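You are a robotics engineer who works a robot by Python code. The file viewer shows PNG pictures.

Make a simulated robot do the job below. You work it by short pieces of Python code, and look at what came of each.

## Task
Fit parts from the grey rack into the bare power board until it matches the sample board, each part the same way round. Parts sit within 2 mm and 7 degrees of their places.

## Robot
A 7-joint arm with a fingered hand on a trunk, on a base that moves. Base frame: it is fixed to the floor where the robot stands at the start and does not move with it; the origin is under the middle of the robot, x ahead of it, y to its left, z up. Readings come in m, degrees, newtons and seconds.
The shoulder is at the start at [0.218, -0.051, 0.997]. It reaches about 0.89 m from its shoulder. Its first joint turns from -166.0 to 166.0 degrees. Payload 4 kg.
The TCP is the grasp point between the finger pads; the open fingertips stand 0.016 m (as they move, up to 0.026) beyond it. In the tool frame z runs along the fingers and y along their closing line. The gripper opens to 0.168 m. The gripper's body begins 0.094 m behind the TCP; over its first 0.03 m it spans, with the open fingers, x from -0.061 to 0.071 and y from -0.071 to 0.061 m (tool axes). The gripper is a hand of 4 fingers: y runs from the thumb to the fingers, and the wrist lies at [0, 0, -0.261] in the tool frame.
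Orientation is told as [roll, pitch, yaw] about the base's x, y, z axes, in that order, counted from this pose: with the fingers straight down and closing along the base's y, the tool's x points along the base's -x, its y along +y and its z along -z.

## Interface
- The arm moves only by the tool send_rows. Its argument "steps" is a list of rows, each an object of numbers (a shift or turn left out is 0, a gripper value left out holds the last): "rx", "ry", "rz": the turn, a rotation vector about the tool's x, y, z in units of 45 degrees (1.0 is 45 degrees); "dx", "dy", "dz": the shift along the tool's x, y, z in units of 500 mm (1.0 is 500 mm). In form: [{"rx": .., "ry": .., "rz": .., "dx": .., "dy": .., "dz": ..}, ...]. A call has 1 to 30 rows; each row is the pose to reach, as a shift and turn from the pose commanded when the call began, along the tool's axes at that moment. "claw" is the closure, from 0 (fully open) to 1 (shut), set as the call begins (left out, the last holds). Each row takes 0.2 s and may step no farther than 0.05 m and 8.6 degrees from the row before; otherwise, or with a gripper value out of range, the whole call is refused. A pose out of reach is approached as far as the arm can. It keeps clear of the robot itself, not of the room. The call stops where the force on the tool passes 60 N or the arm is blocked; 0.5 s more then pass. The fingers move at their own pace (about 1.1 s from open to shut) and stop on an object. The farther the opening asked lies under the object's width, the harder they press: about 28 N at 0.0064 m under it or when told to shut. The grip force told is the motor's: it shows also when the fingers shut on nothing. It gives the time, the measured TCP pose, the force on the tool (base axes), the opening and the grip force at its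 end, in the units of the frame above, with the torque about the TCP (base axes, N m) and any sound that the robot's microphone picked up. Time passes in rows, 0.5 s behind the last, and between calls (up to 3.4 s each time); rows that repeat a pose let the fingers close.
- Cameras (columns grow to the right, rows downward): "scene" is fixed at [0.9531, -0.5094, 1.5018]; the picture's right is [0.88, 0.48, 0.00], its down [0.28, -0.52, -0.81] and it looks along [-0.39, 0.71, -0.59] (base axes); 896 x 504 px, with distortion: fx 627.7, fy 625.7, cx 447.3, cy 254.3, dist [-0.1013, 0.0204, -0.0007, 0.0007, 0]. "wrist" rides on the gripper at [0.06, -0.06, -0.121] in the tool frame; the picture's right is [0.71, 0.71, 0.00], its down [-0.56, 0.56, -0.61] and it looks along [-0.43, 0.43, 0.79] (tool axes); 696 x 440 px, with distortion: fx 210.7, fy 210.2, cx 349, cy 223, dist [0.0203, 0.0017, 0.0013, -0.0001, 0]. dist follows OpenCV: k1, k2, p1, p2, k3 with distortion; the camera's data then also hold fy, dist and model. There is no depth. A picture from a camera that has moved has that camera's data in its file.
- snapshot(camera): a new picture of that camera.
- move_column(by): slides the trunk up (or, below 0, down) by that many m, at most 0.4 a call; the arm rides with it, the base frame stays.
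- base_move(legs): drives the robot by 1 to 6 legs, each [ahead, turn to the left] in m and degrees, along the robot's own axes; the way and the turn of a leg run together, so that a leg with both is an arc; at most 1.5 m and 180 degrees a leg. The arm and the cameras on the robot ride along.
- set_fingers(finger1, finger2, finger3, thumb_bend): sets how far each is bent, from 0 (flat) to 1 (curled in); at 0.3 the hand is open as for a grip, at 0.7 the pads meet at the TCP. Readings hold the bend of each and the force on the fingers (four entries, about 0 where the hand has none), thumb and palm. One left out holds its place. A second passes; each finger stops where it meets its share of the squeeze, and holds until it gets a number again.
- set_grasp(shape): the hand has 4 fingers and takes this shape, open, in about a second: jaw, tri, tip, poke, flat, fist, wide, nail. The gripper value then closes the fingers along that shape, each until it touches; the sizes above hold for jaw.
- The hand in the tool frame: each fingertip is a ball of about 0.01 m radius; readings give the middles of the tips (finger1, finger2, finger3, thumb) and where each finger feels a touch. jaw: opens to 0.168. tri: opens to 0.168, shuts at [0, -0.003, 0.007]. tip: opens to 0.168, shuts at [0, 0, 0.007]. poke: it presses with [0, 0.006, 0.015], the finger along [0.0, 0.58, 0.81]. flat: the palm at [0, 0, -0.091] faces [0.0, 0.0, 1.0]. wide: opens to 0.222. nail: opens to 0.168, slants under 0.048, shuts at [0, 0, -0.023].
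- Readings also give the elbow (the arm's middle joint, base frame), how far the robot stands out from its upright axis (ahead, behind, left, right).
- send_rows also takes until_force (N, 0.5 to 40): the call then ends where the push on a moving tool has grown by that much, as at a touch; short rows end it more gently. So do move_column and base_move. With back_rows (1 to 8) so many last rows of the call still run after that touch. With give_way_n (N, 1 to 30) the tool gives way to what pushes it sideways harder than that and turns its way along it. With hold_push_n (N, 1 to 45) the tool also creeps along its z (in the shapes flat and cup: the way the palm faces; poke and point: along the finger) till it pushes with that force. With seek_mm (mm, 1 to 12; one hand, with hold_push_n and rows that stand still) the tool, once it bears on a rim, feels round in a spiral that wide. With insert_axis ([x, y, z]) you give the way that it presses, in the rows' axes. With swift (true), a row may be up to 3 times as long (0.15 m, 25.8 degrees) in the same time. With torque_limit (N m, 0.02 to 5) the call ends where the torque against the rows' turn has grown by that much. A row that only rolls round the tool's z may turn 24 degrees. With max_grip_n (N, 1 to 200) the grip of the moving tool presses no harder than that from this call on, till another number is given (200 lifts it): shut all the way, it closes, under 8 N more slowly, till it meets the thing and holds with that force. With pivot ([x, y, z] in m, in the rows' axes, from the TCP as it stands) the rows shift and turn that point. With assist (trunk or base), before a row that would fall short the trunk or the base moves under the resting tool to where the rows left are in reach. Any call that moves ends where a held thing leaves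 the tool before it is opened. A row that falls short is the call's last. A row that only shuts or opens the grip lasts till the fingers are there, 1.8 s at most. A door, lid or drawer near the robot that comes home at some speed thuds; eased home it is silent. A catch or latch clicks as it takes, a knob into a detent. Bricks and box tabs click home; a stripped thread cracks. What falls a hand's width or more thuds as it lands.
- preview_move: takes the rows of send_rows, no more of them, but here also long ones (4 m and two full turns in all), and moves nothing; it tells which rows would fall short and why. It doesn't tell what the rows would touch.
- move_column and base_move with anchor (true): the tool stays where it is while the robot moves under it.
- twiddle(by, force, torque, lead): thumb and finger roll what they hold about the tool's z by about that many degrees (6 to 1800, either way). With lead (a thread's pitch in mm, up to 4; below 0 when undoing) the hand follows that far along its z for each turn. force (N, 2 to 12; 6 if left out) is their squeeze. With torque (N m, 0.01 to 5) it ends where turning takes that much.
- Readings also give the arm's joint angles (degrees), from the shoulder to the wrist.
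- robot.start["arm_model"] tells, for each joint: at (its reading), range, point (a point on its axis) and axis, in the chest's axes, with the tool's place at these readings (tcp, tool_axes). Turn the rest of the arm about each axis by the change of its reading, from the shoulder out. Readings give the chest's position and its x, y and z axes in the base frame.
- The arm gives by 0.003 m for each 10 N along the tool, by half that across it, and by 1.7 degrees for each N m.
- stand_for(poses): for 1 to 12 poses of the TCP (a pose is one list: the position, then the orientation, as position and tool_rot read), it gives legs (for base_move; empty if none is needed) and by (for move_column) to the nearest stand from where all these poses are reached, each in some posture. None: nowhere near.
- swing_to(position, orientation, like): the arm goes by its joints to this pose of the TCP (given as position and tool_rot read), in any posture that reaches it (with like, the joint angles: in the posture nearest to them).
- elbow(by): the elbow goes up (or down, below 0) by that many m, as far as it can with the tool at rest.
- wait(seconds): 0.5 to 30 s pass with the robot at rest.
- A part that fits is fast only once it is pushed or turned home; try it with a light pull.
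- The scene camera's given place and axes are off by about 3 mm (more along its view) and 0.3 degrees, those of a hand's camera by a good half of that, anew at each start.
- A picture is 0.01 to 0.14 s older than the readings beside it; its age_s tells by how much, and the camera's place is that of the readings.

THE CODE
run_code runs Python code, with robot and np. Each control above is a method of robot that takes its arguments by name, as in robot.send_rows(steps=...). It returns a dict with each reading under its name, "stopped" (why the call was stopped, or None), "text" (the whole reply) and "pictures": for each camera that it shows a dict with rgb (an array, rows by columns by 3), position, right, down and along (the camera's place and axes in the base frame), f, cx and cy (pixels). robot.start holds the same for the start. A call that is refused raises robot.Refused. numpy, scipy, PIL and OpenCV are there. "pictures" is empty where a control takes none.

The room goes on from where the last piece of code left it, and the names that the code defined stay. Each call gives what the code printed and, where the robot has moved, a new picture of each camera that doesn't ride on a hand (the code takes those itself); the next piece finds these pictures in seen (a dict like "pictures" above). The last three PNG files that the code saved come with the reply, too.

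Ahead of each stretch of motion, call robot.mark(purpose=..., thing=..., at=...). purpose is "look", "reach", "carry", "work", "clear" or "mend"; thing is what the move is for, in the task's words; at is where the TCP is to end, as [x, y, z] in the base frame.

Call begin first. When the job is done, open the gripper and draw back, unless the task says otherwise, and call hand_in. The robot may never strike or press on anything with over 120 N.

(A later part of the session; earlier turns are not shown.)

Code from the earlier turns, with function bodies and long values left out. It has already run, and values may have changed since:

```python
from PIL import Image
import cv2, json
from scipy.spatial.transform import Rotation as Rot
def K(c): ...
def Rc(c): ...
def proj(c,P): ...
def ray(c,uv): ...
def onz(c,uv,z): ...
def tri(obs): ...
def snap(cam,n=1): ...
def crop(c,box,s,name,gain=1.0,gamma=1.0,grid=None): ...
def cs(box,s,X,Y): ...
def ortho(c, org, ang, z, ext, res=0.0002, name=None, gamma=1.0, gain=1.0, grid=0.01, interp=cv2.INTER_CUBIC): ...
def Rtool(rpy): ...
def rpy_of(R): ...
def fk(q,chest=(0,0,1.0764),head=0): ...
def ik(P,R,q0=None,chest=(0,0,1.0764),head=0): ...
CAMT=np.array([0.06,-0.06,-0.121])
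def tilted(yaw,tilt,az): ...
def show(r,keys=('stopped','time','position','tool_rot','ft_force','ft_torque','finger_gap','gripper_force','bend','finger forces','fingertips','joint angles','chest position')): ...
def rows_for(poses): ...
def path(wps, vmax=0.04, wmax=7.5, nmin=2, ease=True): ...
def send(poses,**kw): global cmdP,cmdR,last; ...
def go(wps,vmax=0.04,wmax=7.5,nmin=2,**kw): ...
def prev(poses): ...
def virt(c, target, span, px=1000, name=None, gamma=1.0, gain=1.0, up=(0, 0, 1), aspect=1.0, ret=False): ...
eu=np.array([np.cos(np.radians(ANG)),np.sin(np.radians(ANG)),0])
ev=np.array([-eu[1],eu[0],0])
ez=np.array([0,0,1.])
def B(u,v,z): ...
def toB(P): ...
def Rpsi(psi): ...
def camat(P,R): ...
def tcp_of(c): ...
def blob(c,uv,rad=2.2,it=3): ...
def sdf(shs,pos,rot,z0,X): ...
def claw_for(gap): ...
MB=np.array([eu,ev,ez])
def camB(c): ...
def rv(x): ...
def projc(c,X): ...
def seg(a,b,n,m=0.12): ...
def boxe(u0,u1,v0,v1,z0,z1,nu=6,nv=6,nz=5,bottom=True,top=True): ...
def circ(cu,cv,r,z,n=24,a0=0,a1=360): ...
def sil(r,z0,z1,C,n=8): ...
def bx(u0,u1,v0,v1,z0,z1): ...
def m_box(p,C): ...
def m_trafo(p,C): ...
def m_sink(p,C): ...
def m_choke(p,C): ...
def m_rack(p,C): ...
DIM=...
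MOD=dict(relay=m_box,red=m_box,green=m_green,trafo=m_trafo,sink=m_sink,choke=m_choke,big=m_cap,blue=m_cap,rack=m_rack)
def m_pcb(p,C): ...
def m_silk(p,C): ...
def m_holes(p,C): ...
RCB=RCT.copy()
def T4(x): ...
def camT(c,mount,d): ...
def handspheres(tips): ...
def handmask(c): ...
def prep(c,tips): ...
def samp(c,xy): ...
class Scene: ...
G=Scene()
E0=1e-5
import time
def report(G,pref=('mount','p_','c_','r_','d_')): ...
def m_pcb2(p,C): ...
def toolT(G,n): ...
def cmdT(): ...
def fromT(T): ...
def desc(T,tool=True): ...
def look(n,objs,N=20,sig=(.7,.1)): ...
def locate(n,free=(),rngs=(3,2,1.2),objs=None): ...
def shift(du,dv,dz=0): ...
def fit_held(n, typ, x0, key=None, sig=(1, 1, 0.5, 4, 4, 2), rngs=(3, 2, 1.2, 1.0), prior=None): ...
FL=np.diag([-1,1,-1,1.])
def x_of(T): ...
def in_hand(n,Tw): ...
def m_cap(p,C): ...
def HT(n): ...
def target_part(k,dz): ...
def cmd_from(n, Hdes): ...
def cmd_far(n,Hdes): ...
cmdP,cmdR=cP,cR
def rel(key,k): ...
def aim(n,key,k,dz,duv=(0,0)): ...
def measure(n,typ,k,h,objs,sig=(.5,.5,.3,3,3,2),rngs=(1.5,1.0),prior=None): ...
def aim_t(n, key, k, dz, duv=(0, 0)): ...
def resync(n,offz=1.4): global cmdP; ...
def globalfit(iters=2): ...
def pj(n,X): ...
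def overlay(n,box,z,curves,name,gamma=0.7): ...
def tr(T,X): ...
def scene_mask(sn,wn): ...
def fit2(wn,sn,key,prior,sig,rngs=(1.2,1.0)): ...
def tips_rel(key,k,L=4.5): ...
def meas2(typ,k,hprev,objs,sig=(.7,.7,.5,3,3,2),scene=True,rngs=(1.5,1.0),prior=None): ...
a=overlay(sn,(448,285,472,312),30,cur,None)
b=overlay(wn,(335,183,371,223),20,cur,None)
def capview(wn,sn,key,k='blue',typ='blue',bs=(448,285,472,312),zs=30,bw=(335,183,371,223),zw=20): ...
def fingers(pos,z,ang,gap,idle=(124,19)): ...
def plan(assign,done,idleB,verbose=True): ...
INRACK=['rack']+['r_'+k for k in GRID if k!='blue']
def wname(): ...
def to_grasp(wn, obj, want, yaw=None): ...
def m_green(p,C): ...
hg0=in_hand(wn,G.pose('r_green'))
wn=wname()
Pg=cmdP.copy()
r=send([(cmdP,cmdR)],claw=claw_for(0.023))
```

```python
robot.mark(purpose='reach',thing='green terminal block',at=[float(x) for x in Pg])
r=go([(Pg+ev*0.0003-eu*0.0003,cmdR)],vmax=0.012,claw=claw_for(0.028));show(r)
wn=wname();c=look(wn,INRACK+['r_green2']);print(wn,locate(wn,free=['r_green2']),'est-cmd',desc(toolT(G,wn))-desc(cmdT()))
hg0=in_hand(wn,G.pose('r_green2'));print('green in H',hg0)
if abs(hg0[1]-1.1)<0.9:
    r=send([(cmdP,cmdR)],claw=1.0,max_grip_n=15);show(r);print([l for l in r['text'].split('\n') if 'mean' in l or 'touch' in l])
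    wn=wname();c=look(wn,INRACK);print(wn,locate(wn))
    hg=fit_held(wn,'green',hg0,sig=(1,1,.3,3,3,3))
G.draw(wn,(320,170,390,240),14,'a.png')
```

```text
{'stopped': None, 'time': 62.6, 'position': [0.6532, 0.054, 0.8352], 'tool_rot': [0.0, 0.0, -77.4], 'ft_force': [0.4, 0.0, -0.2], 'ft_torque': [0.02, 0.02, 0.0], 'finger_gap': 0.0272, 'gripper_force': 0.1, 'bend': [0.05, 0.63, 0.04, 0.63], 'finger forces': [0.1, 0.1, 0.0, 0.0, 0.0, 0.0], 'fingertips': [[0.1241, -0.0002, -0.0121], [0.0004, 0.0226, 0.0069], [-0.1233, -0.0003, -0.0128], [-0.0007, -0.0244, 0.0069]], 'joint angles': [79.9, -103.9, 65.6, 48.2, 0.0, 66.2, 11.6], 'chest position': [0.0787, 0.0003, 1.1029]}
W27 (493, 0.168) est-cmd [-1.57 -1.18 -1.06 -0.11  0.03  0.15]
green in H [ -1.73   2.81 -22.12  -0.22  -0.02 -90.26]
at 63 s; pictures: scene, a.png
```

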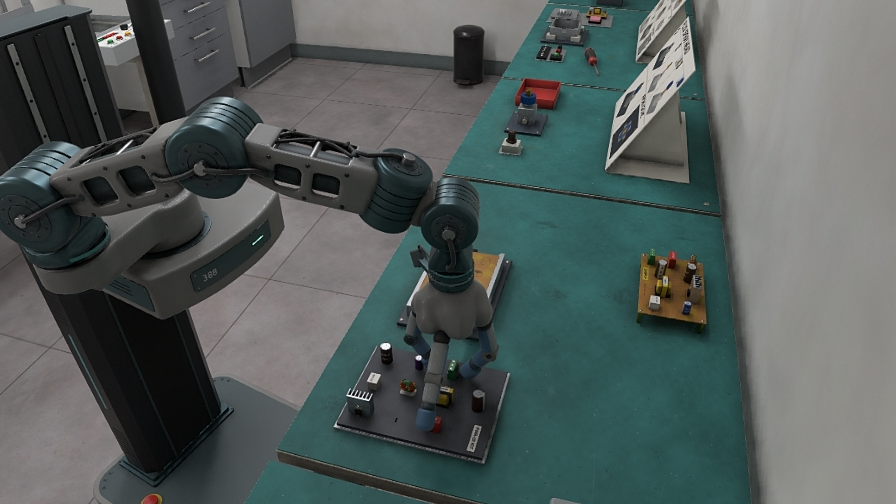

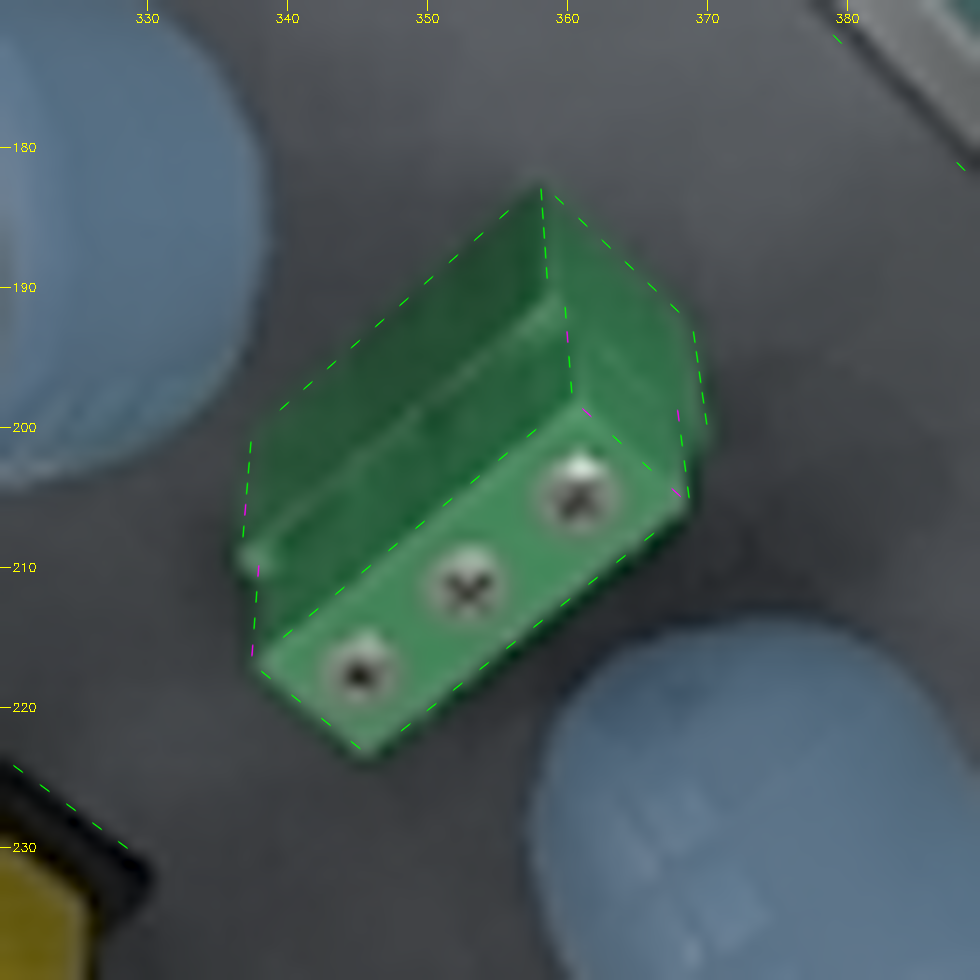

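```python
globalfit(1)
def offs(names): return np.array([(HT(n)[:3,3]-G.cams[n][0]['cmd'][:3,3]) for n in names])
WN=[n for n in G.cams if n.startswith('W') and 'cmd' in G.cams[n][0]]
for n in WN: print(n,desc(toolT(G,n))-desc(G.cams[n][0]['cmd']))
def terr(n): return toolT(G,n)[:3,3]-G.cams[n][0]['cmd'][:3,3]
def debias(P,n,mean):
    # P was computed from picture n's own landing error; use the mean error instead
    d=terr(n)-np.array(mean);return P+MB.T@d/1000
MEAN_R=np.array([-1.0,-0.55,-0.95])
Pg,Rg=to_grasp(wn,'r_green2',(0.0,1.1,-22.2));Pg=debias(Pg,wn,MEAN_R);print(toB(Pg)-toB(cmdP))
r=send([(Pg,cmdR)])
wn=wname();c=look(wn,INRACK+['r_green2']);print(wn,locate(wn,free=['r_green2']),'est-cmd',desc(toolT(G,wn))-desc(cmdT()))
hg0=in_hand(wn,G.pose('r_green2'));print('green in H',hg0)
if abs(hg0[1]-1.1)<1.0:
    r=send([(cmdP,cmdR)],claw=1.0,max_grip_n=15);show(r);print([l for l in r['text'].split('\n') if 'mean' in l or 'touch' in l])
    wn=wname();c=look(wn,INRACK);print(wn,locate(wn),'est-cmd',desc(toolT(G,wn))-desc(cmdT()))
    hg=fit_held(wn,'green',hg0,sig=(1,1,.3,3,3,3))
G.draw(wn,(320,170,390,240),14,'a.png')
```

```text
W8 [-1.28 -0.26  0.82 -0.08  0.25  0.16]
W9 [-1.41 -0.4   0.91 -0.02  0.25  0.15]
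W10 [-1.42 -0.25  0.73 -0.01  0.23  0.18]
W11 [-1.44 -0.47  1.86 -0.03 -0.16 -0.01]
W12 [-0.61 -0.05  2.01 -0.27  0.22  0.12]
W13 [-1.35 -0.8   1.95 -0.25  0.16  0.14]
W14 [-0.6  -0.87  3.42 -0.25  0.17  0.14]
W15 [-0.69  0.01  1.95 -0.26  0.21  0.13]
W16 [-0.72 -0.36  0.97 -0.2   0.28  0.2 ]
W17 [-1.42 -0.49  0.41 -0.22  0.16  0.22]
W18 [-1.06 -0.24  0.2  -0.27  0.19  0.22]
W19 [-0.63 -1.11  0.67 -0.27  0.2   0.23]
W20 [-1.01 -0.17  0.6  -0.23  0.17  0.23]
W21 [-1.35 -1.13  2.47 -0.25  0.19  0.22]
W22 [-1.45 -0.82  1.61 -0.21  0.18  0.18]
W23 [-1.12  0.69 -1.08 -0.14  0.1   0.19]
W24 [-0.05 -0.06 -0.32 -0.06  0.09  0.12]
W25 [-0.79 -0.08  1.01 -0.09  0.04  0.11]
W26 [-0.25 -0.08 -0.17 -0.08  0.06  0.12]
W27 [-1.5  -1.25 -0.88 -0.09  0.04  0.14]
[1.16 1.06 0.  ]
W28 (485, 0.159) est-cmd [-1.1  -0.65 -1.16 -0.05  0.07  0.12]
green in H [ -0.13   1.2  -21.99  -0.19  -0.07 -90.13]
{'stopped': None, 'time': 65.5, 'position': [0.6536, 0.0541, 0.8338], 'tool_rot': [0.1, 0.0, -77.5], 'ft_force': [0.8, 0.1, 1.6], 'ft_torque': [0.0, 0.02, 0.02], 'finger_gap': 0.0039, 'gripper_force': 8.4, 'bend': [0.11, 0.7, 0.11, 0.68], 'finger forces': [0.1, 6.9, 0.0, 0.1, 6.2, 0.0], 'fingertips': [[0.1173, 0.0003, -0.0071], [-0.0001, 0.0093, 0.0065], [-0.116, 0.0001, -0.0063], [0.0003, -0.0125, 0.0061]], 'joint angles': [79.3, -103.6, 65.7, 48.0, 0.0, 66.2, 11.8], 'chest position': [0.0787, 0.0003, 1.1029]}
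['mean force: [0.16, -0.08, 0.38]', 'touch: [-, [0.0002, 0.0042, 0.0087], -, [-0.0003, -0.0056, 0.007]]']
W29 (427, 0.167) est-cmd [-0.95 -0.67 -0.7  -0.02  0.09  0.11]
h_W29 [ -0.13  -0.75 -21.95   0.75  -0.05 -90.52] sd [0.12 0.2  0.27 0.31 0.48 0.46] 34 0.193
at 65 s; pictures: scene, a.png
```

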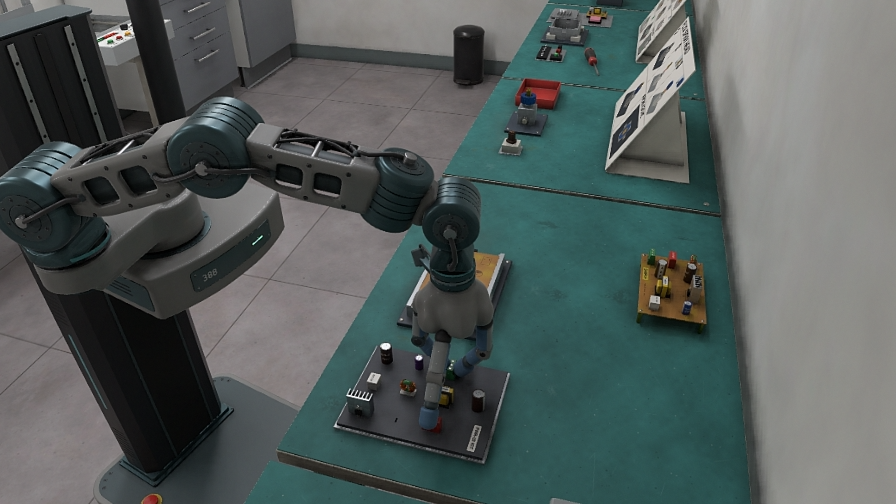

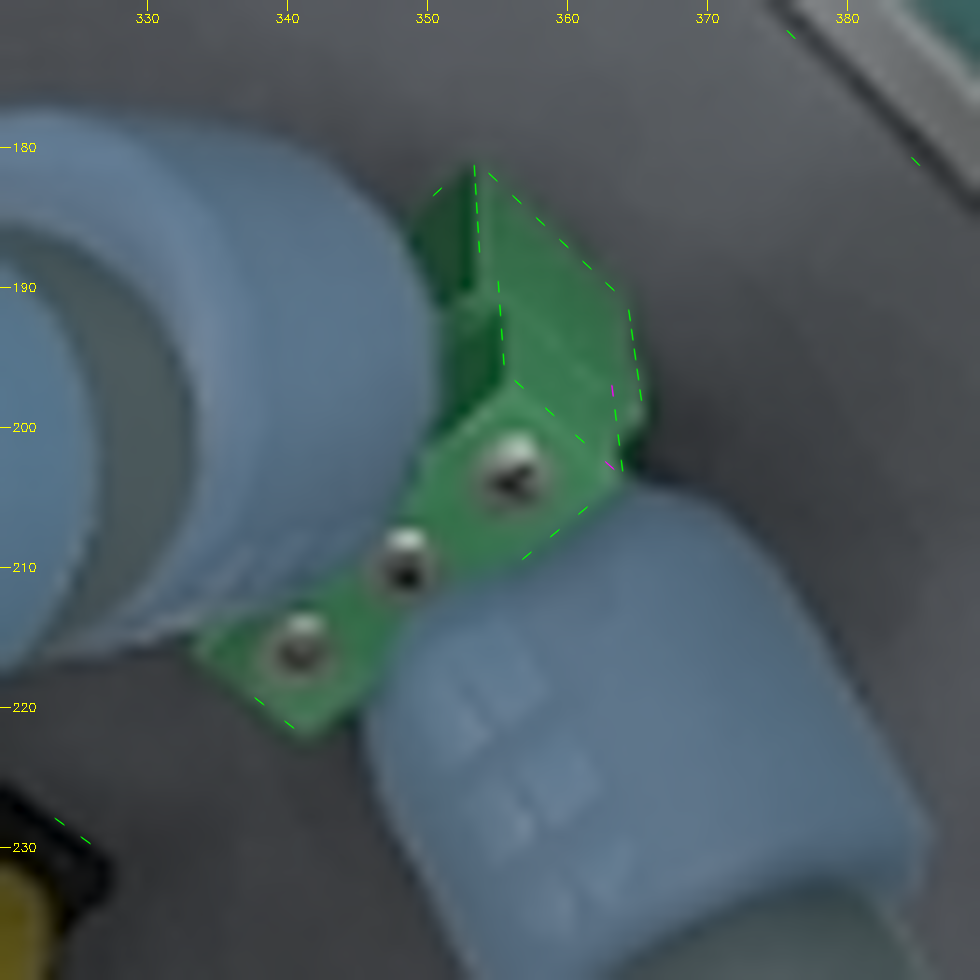

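```python
def carry_path(k,h,wn,mid,hover=12,lift=(2,6,13,24),mean=(-1.0,-0.55,-0.95),wmax=8.0,vmax=0.035):
    global cmdP,cmdR
    Hd=target_part(k,hover)@np.linalg.inv(T4(h))
    Tt=Hd@np.linalg.inv(HT(wn))@toolT(G,wn);Tt[:3,3]-=np.array(mean)
    psi=desc(Tt)[5]-0.15;Tt[:3,:3]=MB@Rpsi(psi);Pe,Re=fromT(Tt)
    p0=cmdP.copy();R_=cmdR.copy();up=[(p0+ez*z/1000,R_) for z in lift]
    cmdP,cmdR=up[-1]
    try: rest=path(mid(p0,Pe,psi)+[(Pe,Re)],vmax=vmax,wmax=wmax)
    finally: cmdP,cmdR=p0,R_
    pp=up+rest
    st=[np.degrees(Rot.from_matrix(a[1].T@b[1]).magnitude()) for a,b in zip(pp[:-1],pp[1:])]
    print('rows',len(pp),'max turn',max(st),'psi',psi,'end',toB(Pe));return pp
def zat(P,z): return np.array([P[0],P[1],z])
pp=carry_path('green',hg,wn,lambda p0,Pe,psi:[(zat(p0+(Pe-p0)*0.08,0.886),Rpsi(-72)),(zat(p0+(Pe-p0)*0.5,0.892),Rpsi(0)),(zat(p0+(Pe-p0)*0.93,0.885),Rpsi(72))],wmax=8.3)
prev(pp)
```

```text
rows 28 max turn 8.0834042571265 psi 90.05991493392044 end [-35.87  70.51   0.87]
every row is in reach
fingertips at the last pose, as now bent (base frame): [[0.541, 0.178, 0.875], [0.506, 0.29, 0.861], [0.49, 0.406, 0.874], [0.527, 0.295, 0.862]]
at 65 s; pictures: scene
```

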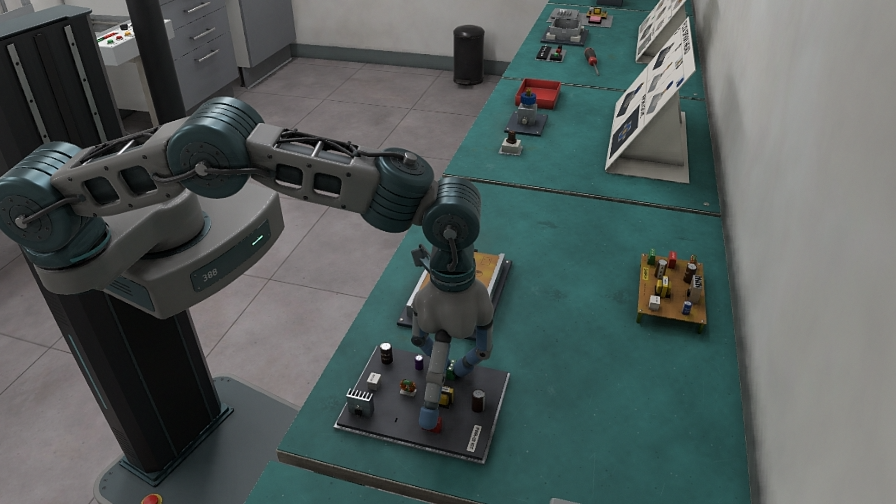

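```python
robot.mark(purpose='carry',thing='green terminal block to J1 on the power board',at=[float(x) for x in pp[-1][0]-ez*0.012])
r=send(pp);show(r);print([l for l in r['text'].split('\n') if 'mean' in l or 'touch' in l])
BOBJ=['board','silk','holes','b_blue']
hg1,wn,sn,key=meas2('green','green',hg,BOBJ,sig=(1.5,1.5,.4,3,3,3),rngs=(3,2,1.2,1),scene=False)
G.draw(wn,(250,60,470,270),5,'a.png');G.draw(wn,(320,160,390,240),12,'b.png')
crop(G.cams[sn][0],(400,215,500,325),9,'c.png',gamma=0.7)
```

```text
{'stopped': None, 'time': 71.8, 'position': [0.5143, 0.2916, 0.8679], 'tool_rot': [0.0, 0.0, 102.6], 'ft_force': [-0.1, -0.3, 0.0], 'ft_torque': [0.02, -0.01, 0.0], 'finger_gap': 0.0055, 'gripper_force': 15.6, 'bend': [0.27, 0.7, 0.26, 0.68], 'finger forces': [0.1, 14.1, 0.1, 0.0, 13.9, 0.1], 'fingertips': [[0.0977, 0.0003, 0.0052], [0.0005, 0.0102, 0.0061], [-0.0986, 0.0006, 0.0053], [0.0005, -0.0107, 0.0066]], 'joint angles': [59.0, -115.1, 58.7, 52.9, -0.3, 68.3, -136.2], 'chest position': [0.0789, 0.0011, 1.0951]}
['touch: [-, [-0.0003, 0.004, 0.0075], -, [-0.0005, -0.0051, 0.0059]]']
h_W30 [ -0.11  -1.37 -21.88  -0.96  -3.14 -92.2 ] sd [0.14 0.22 0.33 0.27 0.56 0.52] 27 0.166
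   wrist only [ 2.01 -1.81 13.54 -0.69 -3.13 -1.84] (155, 0.067)
W30 est-cmd [ 0.36 -2.8   0.52 -0.12 -0.01 -0.  ] REL [ 2.01 -1.81 13.54 -0.69 -3.13 -1.84] tips [ 2.26 -1.87  9.04]
at 72 s; pictures: scene, a.png, b.png, c.png
```

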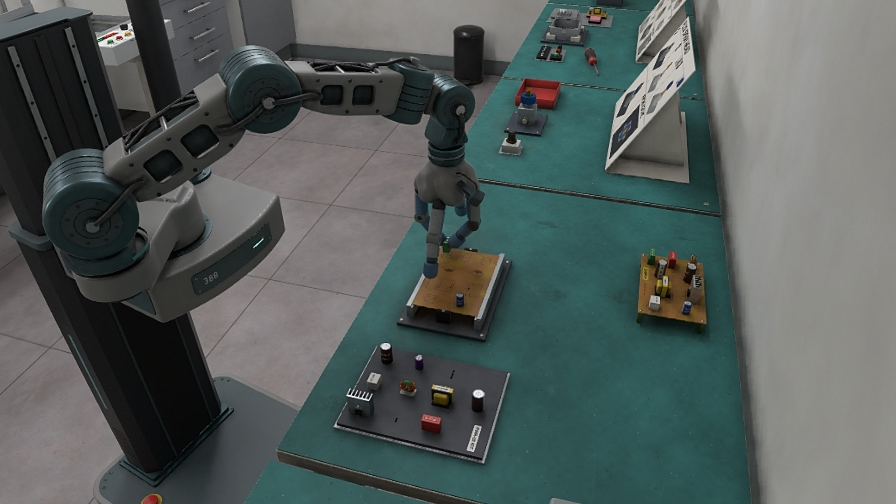

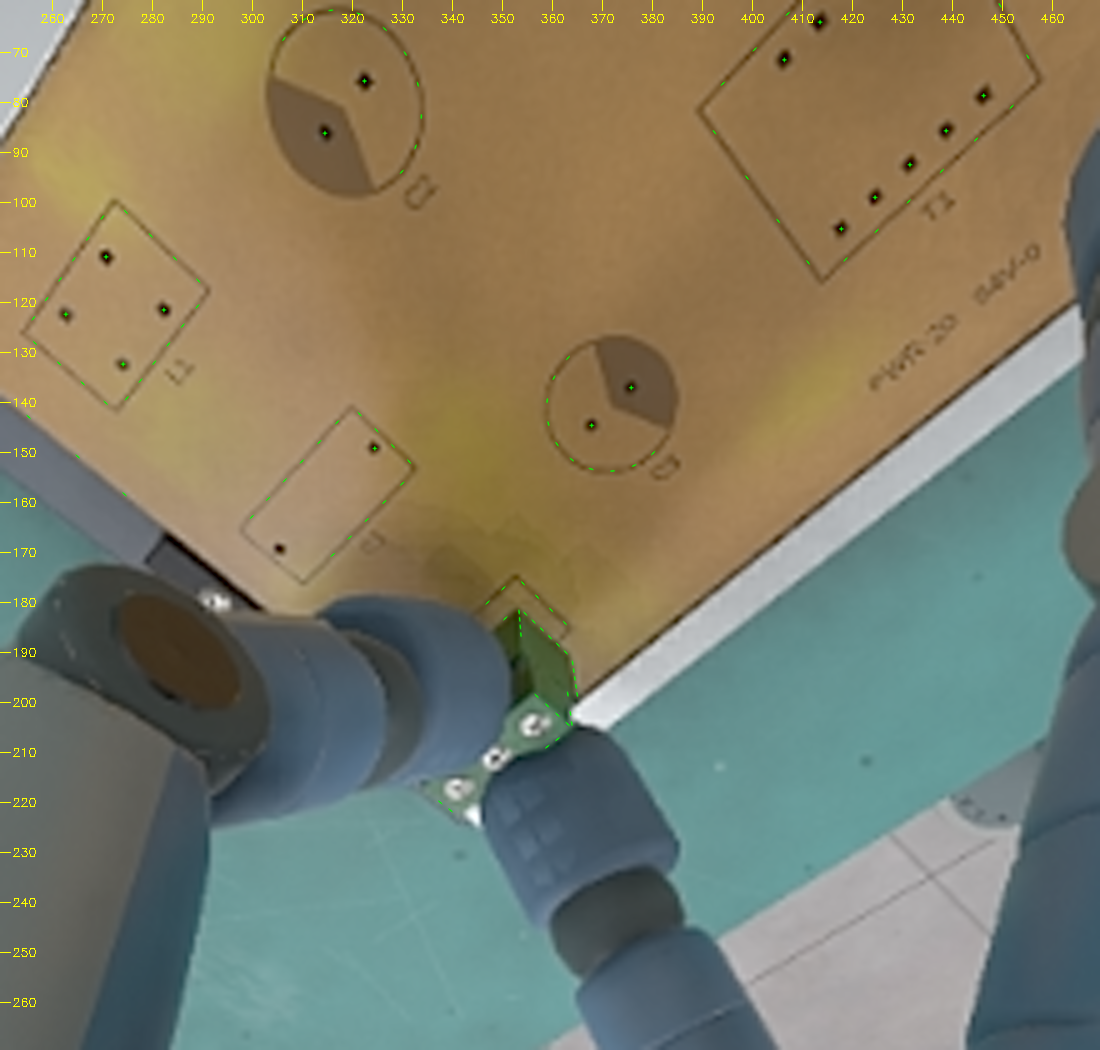

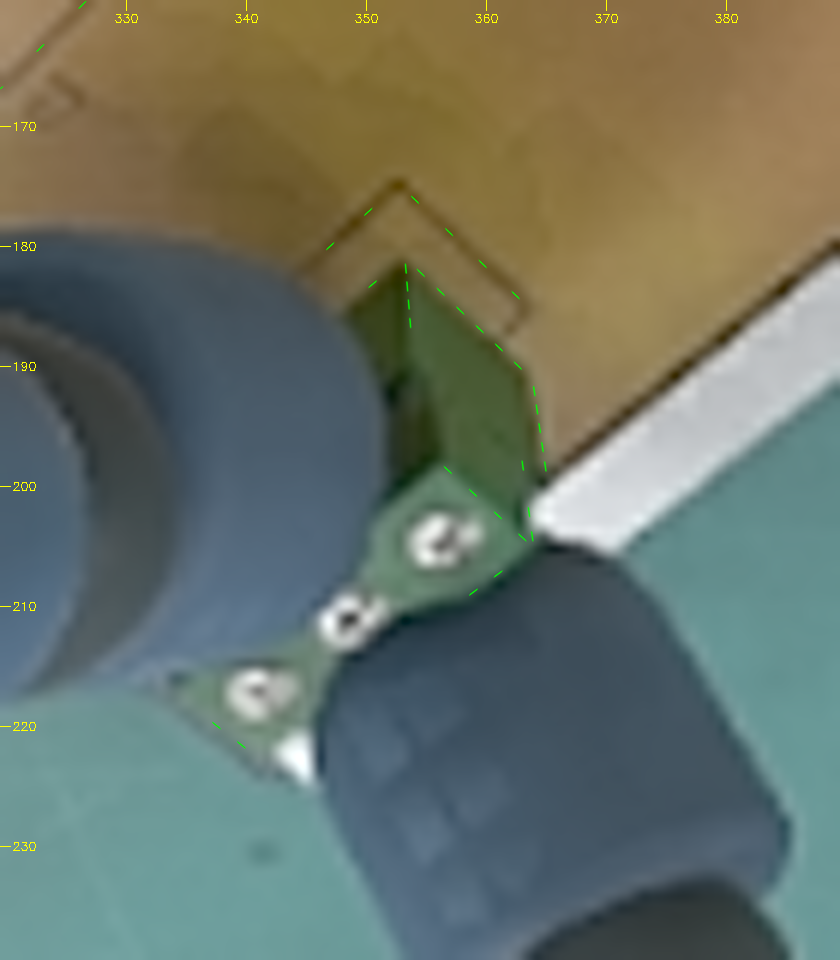

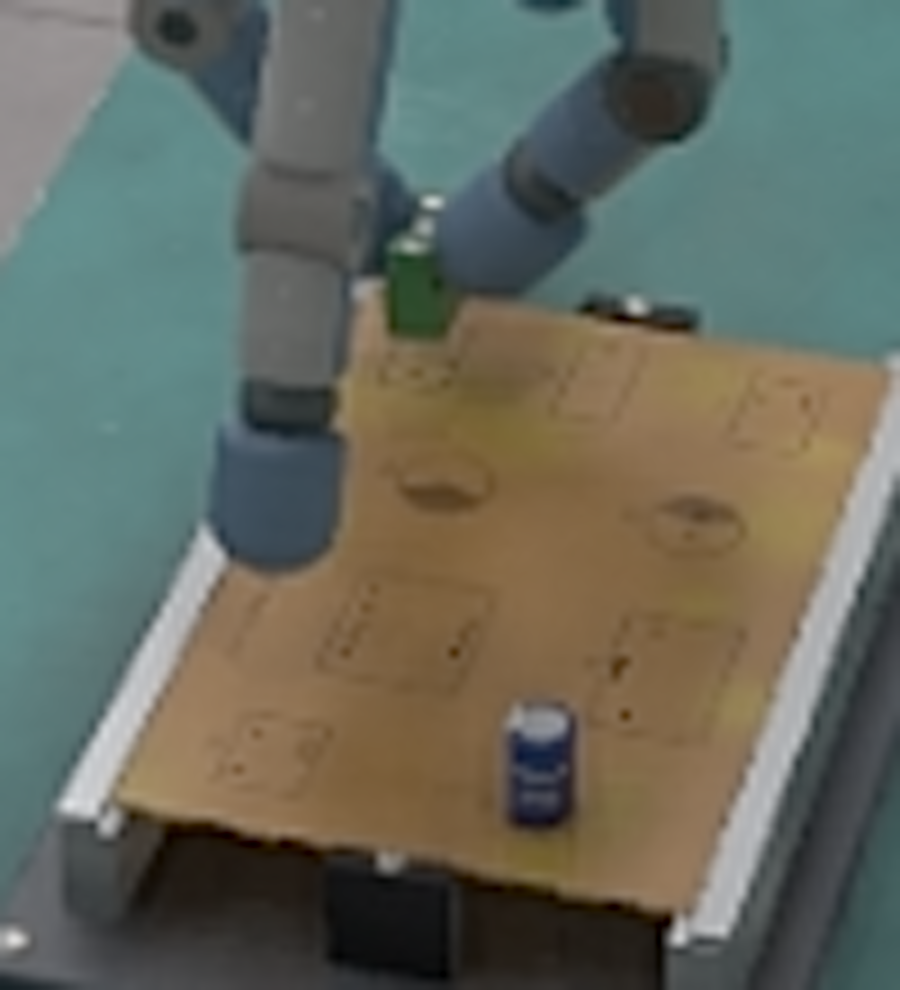

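```python
def m_green(p,C):
    a=(-p['hu'],p['hu'],-p['hv'],p['hv'],0,p['h1']);b=(p['u2'],p['u3'],-p['hv'],p['hv'],p['h1'],p['h'])
    return boxe(*a,nu=8,nv=14,nz=6,top=False)+boxe(*b,nu=6,nv=14,nz=5,bottom=False)+[circ(p['su'],k*p['sp'],p['sr'],p['sz'],10) for k in(-1,0,1)],[bx(*a),bx(*b)]
MOD['green']=m_green;d=G.dims('green');d.update(su=0.6,sp=7.62,sr=2.0,sz=21.0);DIM['green']=d;G.add('d_green',list(d.values()),1.0)
G.cams['W25'][1][:]=[o for o in G.cams['W25'][1] if not o.startswith('h_')]
GN=[n for n,(c,o) in G.cams.items() if any(G.objs[x][0]=='green' for x in o)];print(GN)
for i in range(2):
    G.detect(1.0,names=GN);globalfit(2)
report(G,('mount','p_','d_green','b_blue'))
for n in [n for n in G.cams if n.startswith('W') and 'cmd' in G.cams[n][0]][-8:]+['W8','W12','W19']: print(n,desc(toolT(G,n))-desc(G.cams[n][0]['cmd']))
print('TCP in H',x_of(np.linalg.inv(HT('W22'))@toolT(G,'W22')@FL))
x=fit_held('W28','green',hg0,key='h_t',sig=(1.5,1.5,.3,3,3,3),rngs=(1.5,1));G.cams['W28'][1].remove('h_t');G.obs=[o for o in G.obs if o['o']!='h_t']
hg=fit_held('W29','green',hg,sig=(1.5,1.5,.3,3,3,3),rngs=(1.5,1),prior=hg0)
hg1=fit_held(wn,'green',hg1,sig=(1.5,1.5,.4,3,3,3),rngs=(1.5,1),prior=hg);print(rel(key,'green'))
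G.x['c_'+sn]=G.x['c_S0'].copy()
hg2=fit2(wn,sn,key,hg,(1.5,1.5,1,3,3,3));print(rel(key,'green'))
a=G.draw(wn,(325,170,375,230),14,None);b=G.draw(sn,(432,230,462,265),24,None);Image.fromarray(np.hstack([a,b])).save('a.png')
```

```text
['W5', 'W7', 'W2', 'W3', 'W8', 'W9', 'W10', 'S0', 'W23', 'W24', 'W26', 'W27', 'W28', 'W29', 'W30']
mount [ 0.53 -0.48  1.38 -0.11 -0.24 -0.04] [0.25 0.26 1.22 0.02 0.02 0.07]
d_green {'hu': 6.13, 'u2': -3.76, 'u3': 4.7, 'hv': 11.32, 'h1': 11.17, 'h': 20.59, 'su': 0.47, 'sp': 7.62, 'sr': 2.14, 'sz': 20.66} 
p_rack [  20.36 -243.97  812.19    0.      0.     -0.23] [0.25 0.25 1.23 0.   0.   0.07]
p_board [  1.39   5.77 833.3    0.     0.    -0.27] [0.29 0.26 1.23 0.   0.   0.07]
p_samp [361.38  91.54 827.89   0.     0.    -0.3 ] [0.95 0.63 1.04 0.   0.   0.1 ]
b_blue [ 22. -66.   0.   0.   0. 180.] 
W23 [-0.99  0.46 -1.06 -0.14  0.11  0.17]
W24 [ 0.08 -0.28 -0.32 -0.06  0.09  0.11]
W25 [-0.67 -0.31  1.01 -0.08  0.04  0.1 ]
W26 [-0.13 -0.31 -0.17 -0.07  0.06  0.11]
W27 [-1.38 -1.46 -0.88 -0.09  0.04  0.13]
W28 [-0.99 -0.88 -1.17 -0.04  0.06  0.12]
W29 [-0.83 -0.9  -0.7  -0.01  0.08  0.11]
W30 [-0.01 -2.33  0.52 -0.1  -0.04 -0.  ]
W8 [-1.17 -0.11  0.83 -0.08  0.24  0.15]
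W12 [-0.58 -0.06  1.99 -0.28  0.22  0.12]
W19 [-0.61 -1.12  0.64 -0.27  0.2   0.23]
TCP in H [ 0.06  0.21  1.01 -0.11  0.24 -0.04]
Traceback (most recent call last):
  File "code52", line 13, in <module>
    x=fit_held('W28','green',hg0,key='h_t',sig=(1.5,1.5,.3,3,3,3),rngs=(1.5,1));G.cams['W28'][1].remove('h_t');G.obs=[o for o in G.obs if o['o']!='h_t']
  File "code27", line 12, in fit_held
    rs=np.concatenate([G.res(o) for o in G.obs]);G.obs=keep+allobs
ValueError: need at least one array to concatenate
at 72 s; pictures: none, as the robot has not moved
```

```python
G.cams['W28'][1].remove('h_t');[G.x.pop('h_t'),G.objs.pop('h_t')]
for n in G.cams:
    if n.startswith('S') and n!='S0': G.cams[n][1][:]=[]
for n in ['W%d'%i for i in range(10,23)]:
    G.cams[n][0]['mask']=np.zeros((440,696),bool);G.cams[n][0]['mask'][183:225,335:366]=True;G.cams[n][1][:]=[o for o in G.cams[n][1] if not o.startswith('h_')]
t0=time.time();G.obs=[];G.detect(1.0);globalfit(1);print(time.time()-t0,G.x['c_W30'],G.x['mount'])
hg=fit_held('W29','green',hg,sig=(1.5,1.5,.3,3,3,3),rngs=(1.5,1),prior=hg0)
hg1=fit_held(wn,'green',hg1,sig=(1.5,1.5,.4,3,3,3),rngs=(1.5,1),prior=hg);print(rel(key,'green'))
G.x['c_'+sn]=G.x['c_S0'].copy()
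hg2=fit2(wn,sn,key,hg,(1.5,1.5,1,3,3,3));print(rel(key,'green'))
a=G.draw(wn,(325,170,375,230),14,None);b=G.draw(sn,(432,230,462,265),24,None);Image.fromarray(np.hstack([a,b])).save('a.png')
```

```text
3.46633243560791 [ 0.2  -0.73 -0.06  0.03  0.03 -0.  ] [ 0.54 -0.48  1.37 -0.11 -0.24 -0.04]
h_W29 [ -0.18  -0.95 -21.92   0.16  -0.22 -91.12] sd [0.12 0.19 0.25 0.23 0.4  0.4 ] 56 0.146
h_W30 [ -0.08  -1.28 -21.83  -1.05  -2.8  -91.65] sd [0.13 0.2  0.31 0.21 0.47 0.42] 45 0.181
[ 1.93 -1.79 13.6  -0.77 -2.78 -1.29]
h_W30 [  0.04  -1.17 -22.19  -1.12  -3.11 -91.49] sd [0.12 0.19 0.28 0.22 0.49 0.42] [('W30', 44, 0.24), ('S30', 23, 0.28)]
[ 1.82 -1.67 13.23 -0.84 -3.1  -1.13]
at 72 s; pictures: a.png
```

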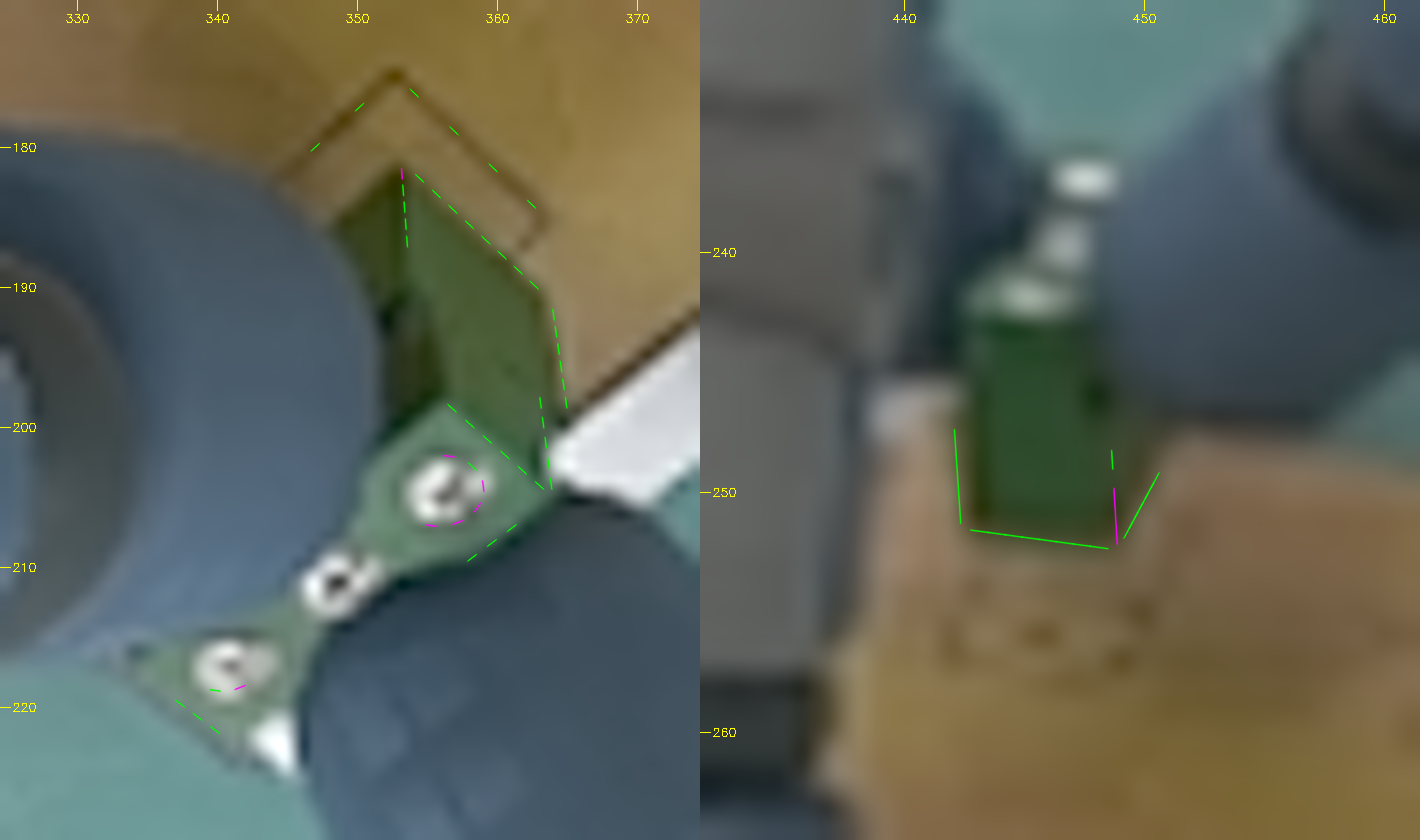

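```python
def refine_mask(c):
    a=c['rgb'];R_,G_,B_=a[...,0],a[...,1],a[...,2]
    fin=((B_-R_)/(B_+1)>0.17)&((B_-G_)/(B_+1)>0.06)
    fin=cv2.morphologyEx(fin.astype(np.uint8),cv2.MORPH_OPEN,np.ones((3,3),np.uint8))
    geo=c['dep']<1e3;fin=(cv2.dilate(fin,cv2.getStructuringElement(cv2.MORPH_ELLIPSE,(3,3)))>0)&(cv2.dilate(geo.astype(np.uint8),np.ones((5,5),np.uint8))>0)
    U,V=np.meshgrid(np.arange(696),np.arange(440));near=np.zeros(U.shape,bool)
    for t in (c['tips'][1],c['tips'][3]):
        X=RCB@(np.array(t)*1000-CAMT*1000);uv=projc(c,X[None])[0];rad=15.5*c['f']/X[2]
        near|=np.hypot(U-uv[0],V-uv[1])<rad
    dep=c['dep'].copy();tt=c['tips'][3];X=RCB@(np.array(tt)*1000-CAMT*1000);uv=projc(c,X[None])[0]
    near&=U>uv[0]-2
    dep[near]=np.where(fin[near],1,1e4);c['dep']=dep
_look=look
def look(n,objs,N=20,sig=(.7,.1)):
    c=_look(n,objs,N,sig);refine_mask(c);return c
for n in('W29','W30'): refine_mask(G.cams[n][0])
hg=fit_held('W29','green',hg,sig=(1.5,1.5,.3,3,3,3),rngs=(1.5,1),prior=hg0)
hg1=fit_held(wn,'green',hg1,sig=(1.5,1.5,.4,3,3,3),rngs=(1.5,1),prior=hg);print(rel(key,'green'))
hg2=fit2(wn,sn,key,hg,(1.5,1.5,.5,3,3,3));print(rel(key,'green'))
a=G.draw(wn,(325,170,375,230),14,None);b=G.draw('W29',(325,170,375,230),14,None);Image.fromarray(np.hstack([a,b])).save('a.png')
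```

```text
h_W29 [ -0.08  -0.67 -22.     0.38  -0.41 -90.17] sd [0.11 0.15 0.22 0.22 0.33 0.25] 77 0.266
h_W30 [  0.14  -1.19 -22.36  -0.94  -4.76 -91.53] sd [0.11 0.15 0.28 0.2  0.31 0.27] 70 0.237
[ 1.84 -1.56 13.07 -0.66 -4.74 -1.18]
h_W30 [  0.19  -1.16 -22.48  -0.89  -5.03 -91.31] sd [0.1  0.13 0.23 0.2  0.3  0.26] [('W30', 68, 0.32), ('S30', 23, 0.27)]
[ 1.8  -1.52 12.95 -0.61 -5.02 -0.95]
at 72 s; pictures: a.png
```

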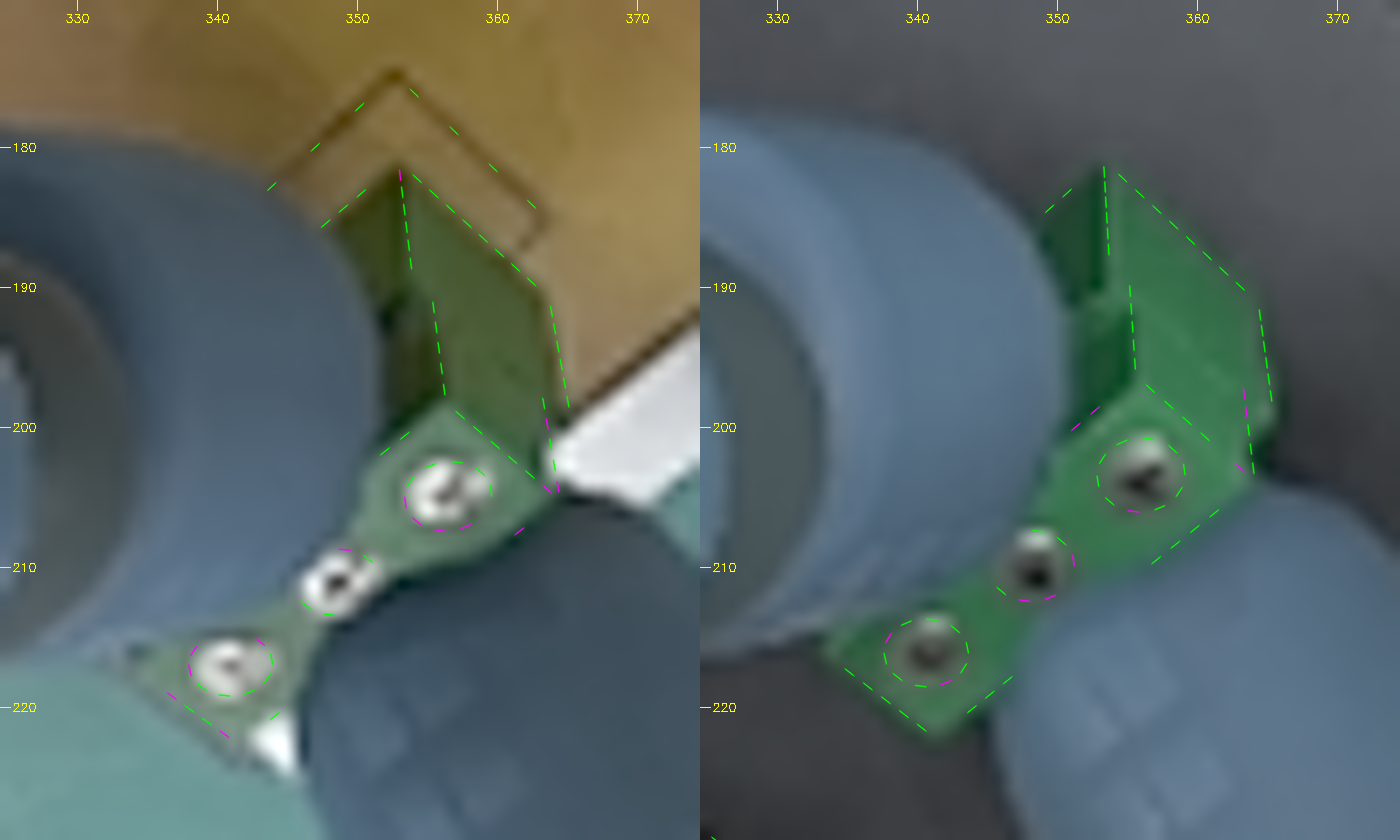

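```python
hb=(hg1+hg2)/2;hb[4]=-3.4;hb[5]=-91.0;hb[2]=-22.2;hb[0]=0.08;G.x[key]=hb.copy();print(rel(key,'green'))
MEAN=np.array([-0.4,-1.6,0.0])
Pn,Rn=aim(wn,key,'green',6.3);Pn=debias(Pn,wn,MEAN);print(toB(Pn)-toB(cmdP))
r=go([(Pn,Rn)],nmin=2);show(r)
hh,wn,sn,key=meas2('green','green',hb,BOBJ,sig=(.5,.5,.3,1,1,1),rngs=(1.2,1),scene=True)
a=G.draw(wn,(325,170,375,230),14,None);b=G.draw(sn,(432,230,462,265),24,None);Image.fromarray(np.hstack([a,b])).save('a.png')
```

```text
[ 1.82 -1.63 13.23 -0.64 -3.39 -0.64]
[-0.09  0.65 -0.01]
{'stopped': None, 'time': 72.6, 'position': [0.5158, 0.2919, 0.861], 'tool_rot': [3.4, -0.5, 103.2], 'ft_force': [-0.1, 0.4, -0.2], 'ft_torque': [0.01, 0.03, 0.03], 'finger_gap': 0.0055, 'gripper_force': 14.8, 'bend': [0.27, 0.7, 0.26, 0.68], 'finger forces': [0.0, 14.2, 0.0, 0.0, 14.0, 0.0], 'fingertips': [[0.0977, 0.0003, 0.0052], [0.0005, 0.0102, 0.0061], [-0.0986, 0.0006, 0.0053], [0.0005, -0.0107, 0.0066]], 'joint angles': [56.1, -110.3, 60.3, 51.4, -7.8, 70.3, -131.7], 'chest position': [0.0789, 0.0011, 1.0951]}
h_W31 [  0.2   -1.04 -22.69  -1.05  -4.65 -91.1 ] sd [0.1  0.15 0.23 0.19 0.33 0.26] 70 0.212
   wrist only [-0.42 -1.22  6.02 -0.44 -1.29 -0.09] (150, 0.065)
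h_W31 [  0.19  -1.01 -22.61  -1.02  -4.54 -91.  ] sd [0.09 0.14 0.2  0.19 0.32 0.26] [('W31', 69, 0.33), ('S31', 14, 0.19)]
W31 est-cmd [-0.62 -2.83  0.21 -0.14  0.26  0.01] REL [-0.45 -1.23  6.09 -0.4  -1.18  0.01] tips [-0.36 -1.26  1.59]
at 73 s; pictures: scene, a.png
```

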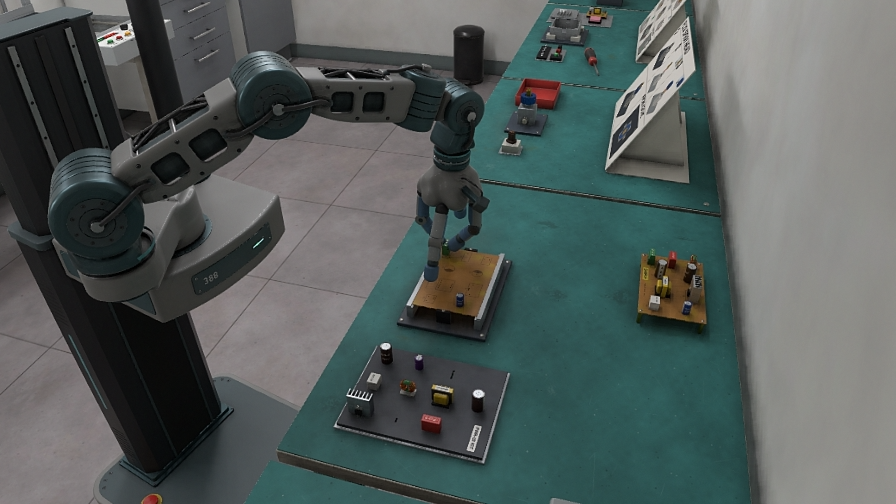

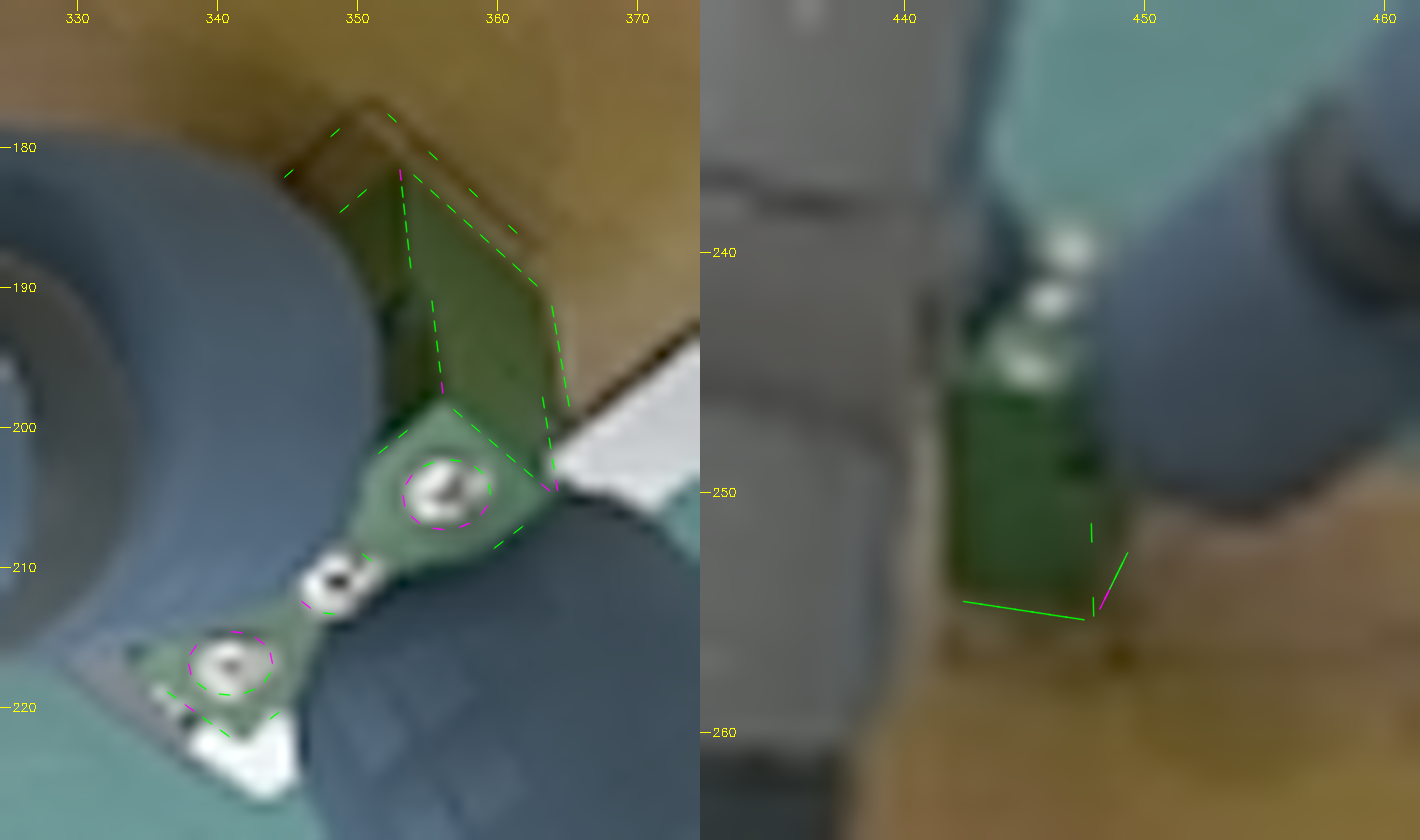

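```python
def info(r): print(r['stopped'],r['time'],'F',r['ft_force'],[l for l in r['text'].split('\n') if 'mean' in l or 'touch' in l],r['fingertips'][1],r['fingertips'][3],r['gripper_force'])
def attempt(wn,key,k,mean,zend=2.8,duv=(0,0)):
    z0=rel(key,k)[2];P1,_=aim_t(wn,key,k,z0,duv);P1=debias(P1,wn,mean);P2=P1-ez*(z0-zend)/1000
    print('shift',((toB(P1)-toB(cmdP))*[1,1,1000]))
    r=send([(P1,cmdR),((P1+P2)/2,cmdR),(P2,cmdR),(P2,cmdR),(P2,cmdR)]);info(r);return r
MEAN=np.array([-0.35,-2.55,0.3])
robot.mark(purpose='carry',thing='green terminal block into J1',at=[float(x) for x in shift(0,1,-6)])
r=attempt(wn,key,'green',MEAN)
hprev=hh.copy()
hh,wn,sn,key=meas2('green','green',hprev,BOBJ,sig=(.5,.5,.3,1,1,1),rngs=(1.2,1),scene=False)
a=G.draw(wn,(325,170,375,230),14,None);b=G.draw(sn,(432,230,462,265),24,None);Image.fromarray(np.hstack([a,b])).save('a.png')
```

```text
shift [ 0.1   0.97 -0.09]
None 73.7 F [0.6, -0.7, 0.1] ['mean force: [0.34, 0.12, -0.09]', 'touch: [-, [-0.0001, 0.0037, 0.0078], -, [-0.0002, -0.005, 0.0063]]'] [0.0005, 0.0102, 0.0061] [0.0005, -0.0107, 0.0066] 15.3
h_W32 [  0.24  -0.98 -22.99  -1.16  -5.04 -90.82] sd [0.1  0.14 0.22 0.19 0.33 0.26] 70 0.178
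   wrist only [-0.15  0.3   2.52 -0.47 -1.63  0.19] (149, 0.074)
W32 est-cmd [-0.34 -2.36  0.39 -0.08  0.19  0.01] REL [-0.15  0.3   2.52 -0.47 -1.63  0.19] tips [-0.02  0.26 -1.98]
at 74 s; pictures: scene, a.png
```

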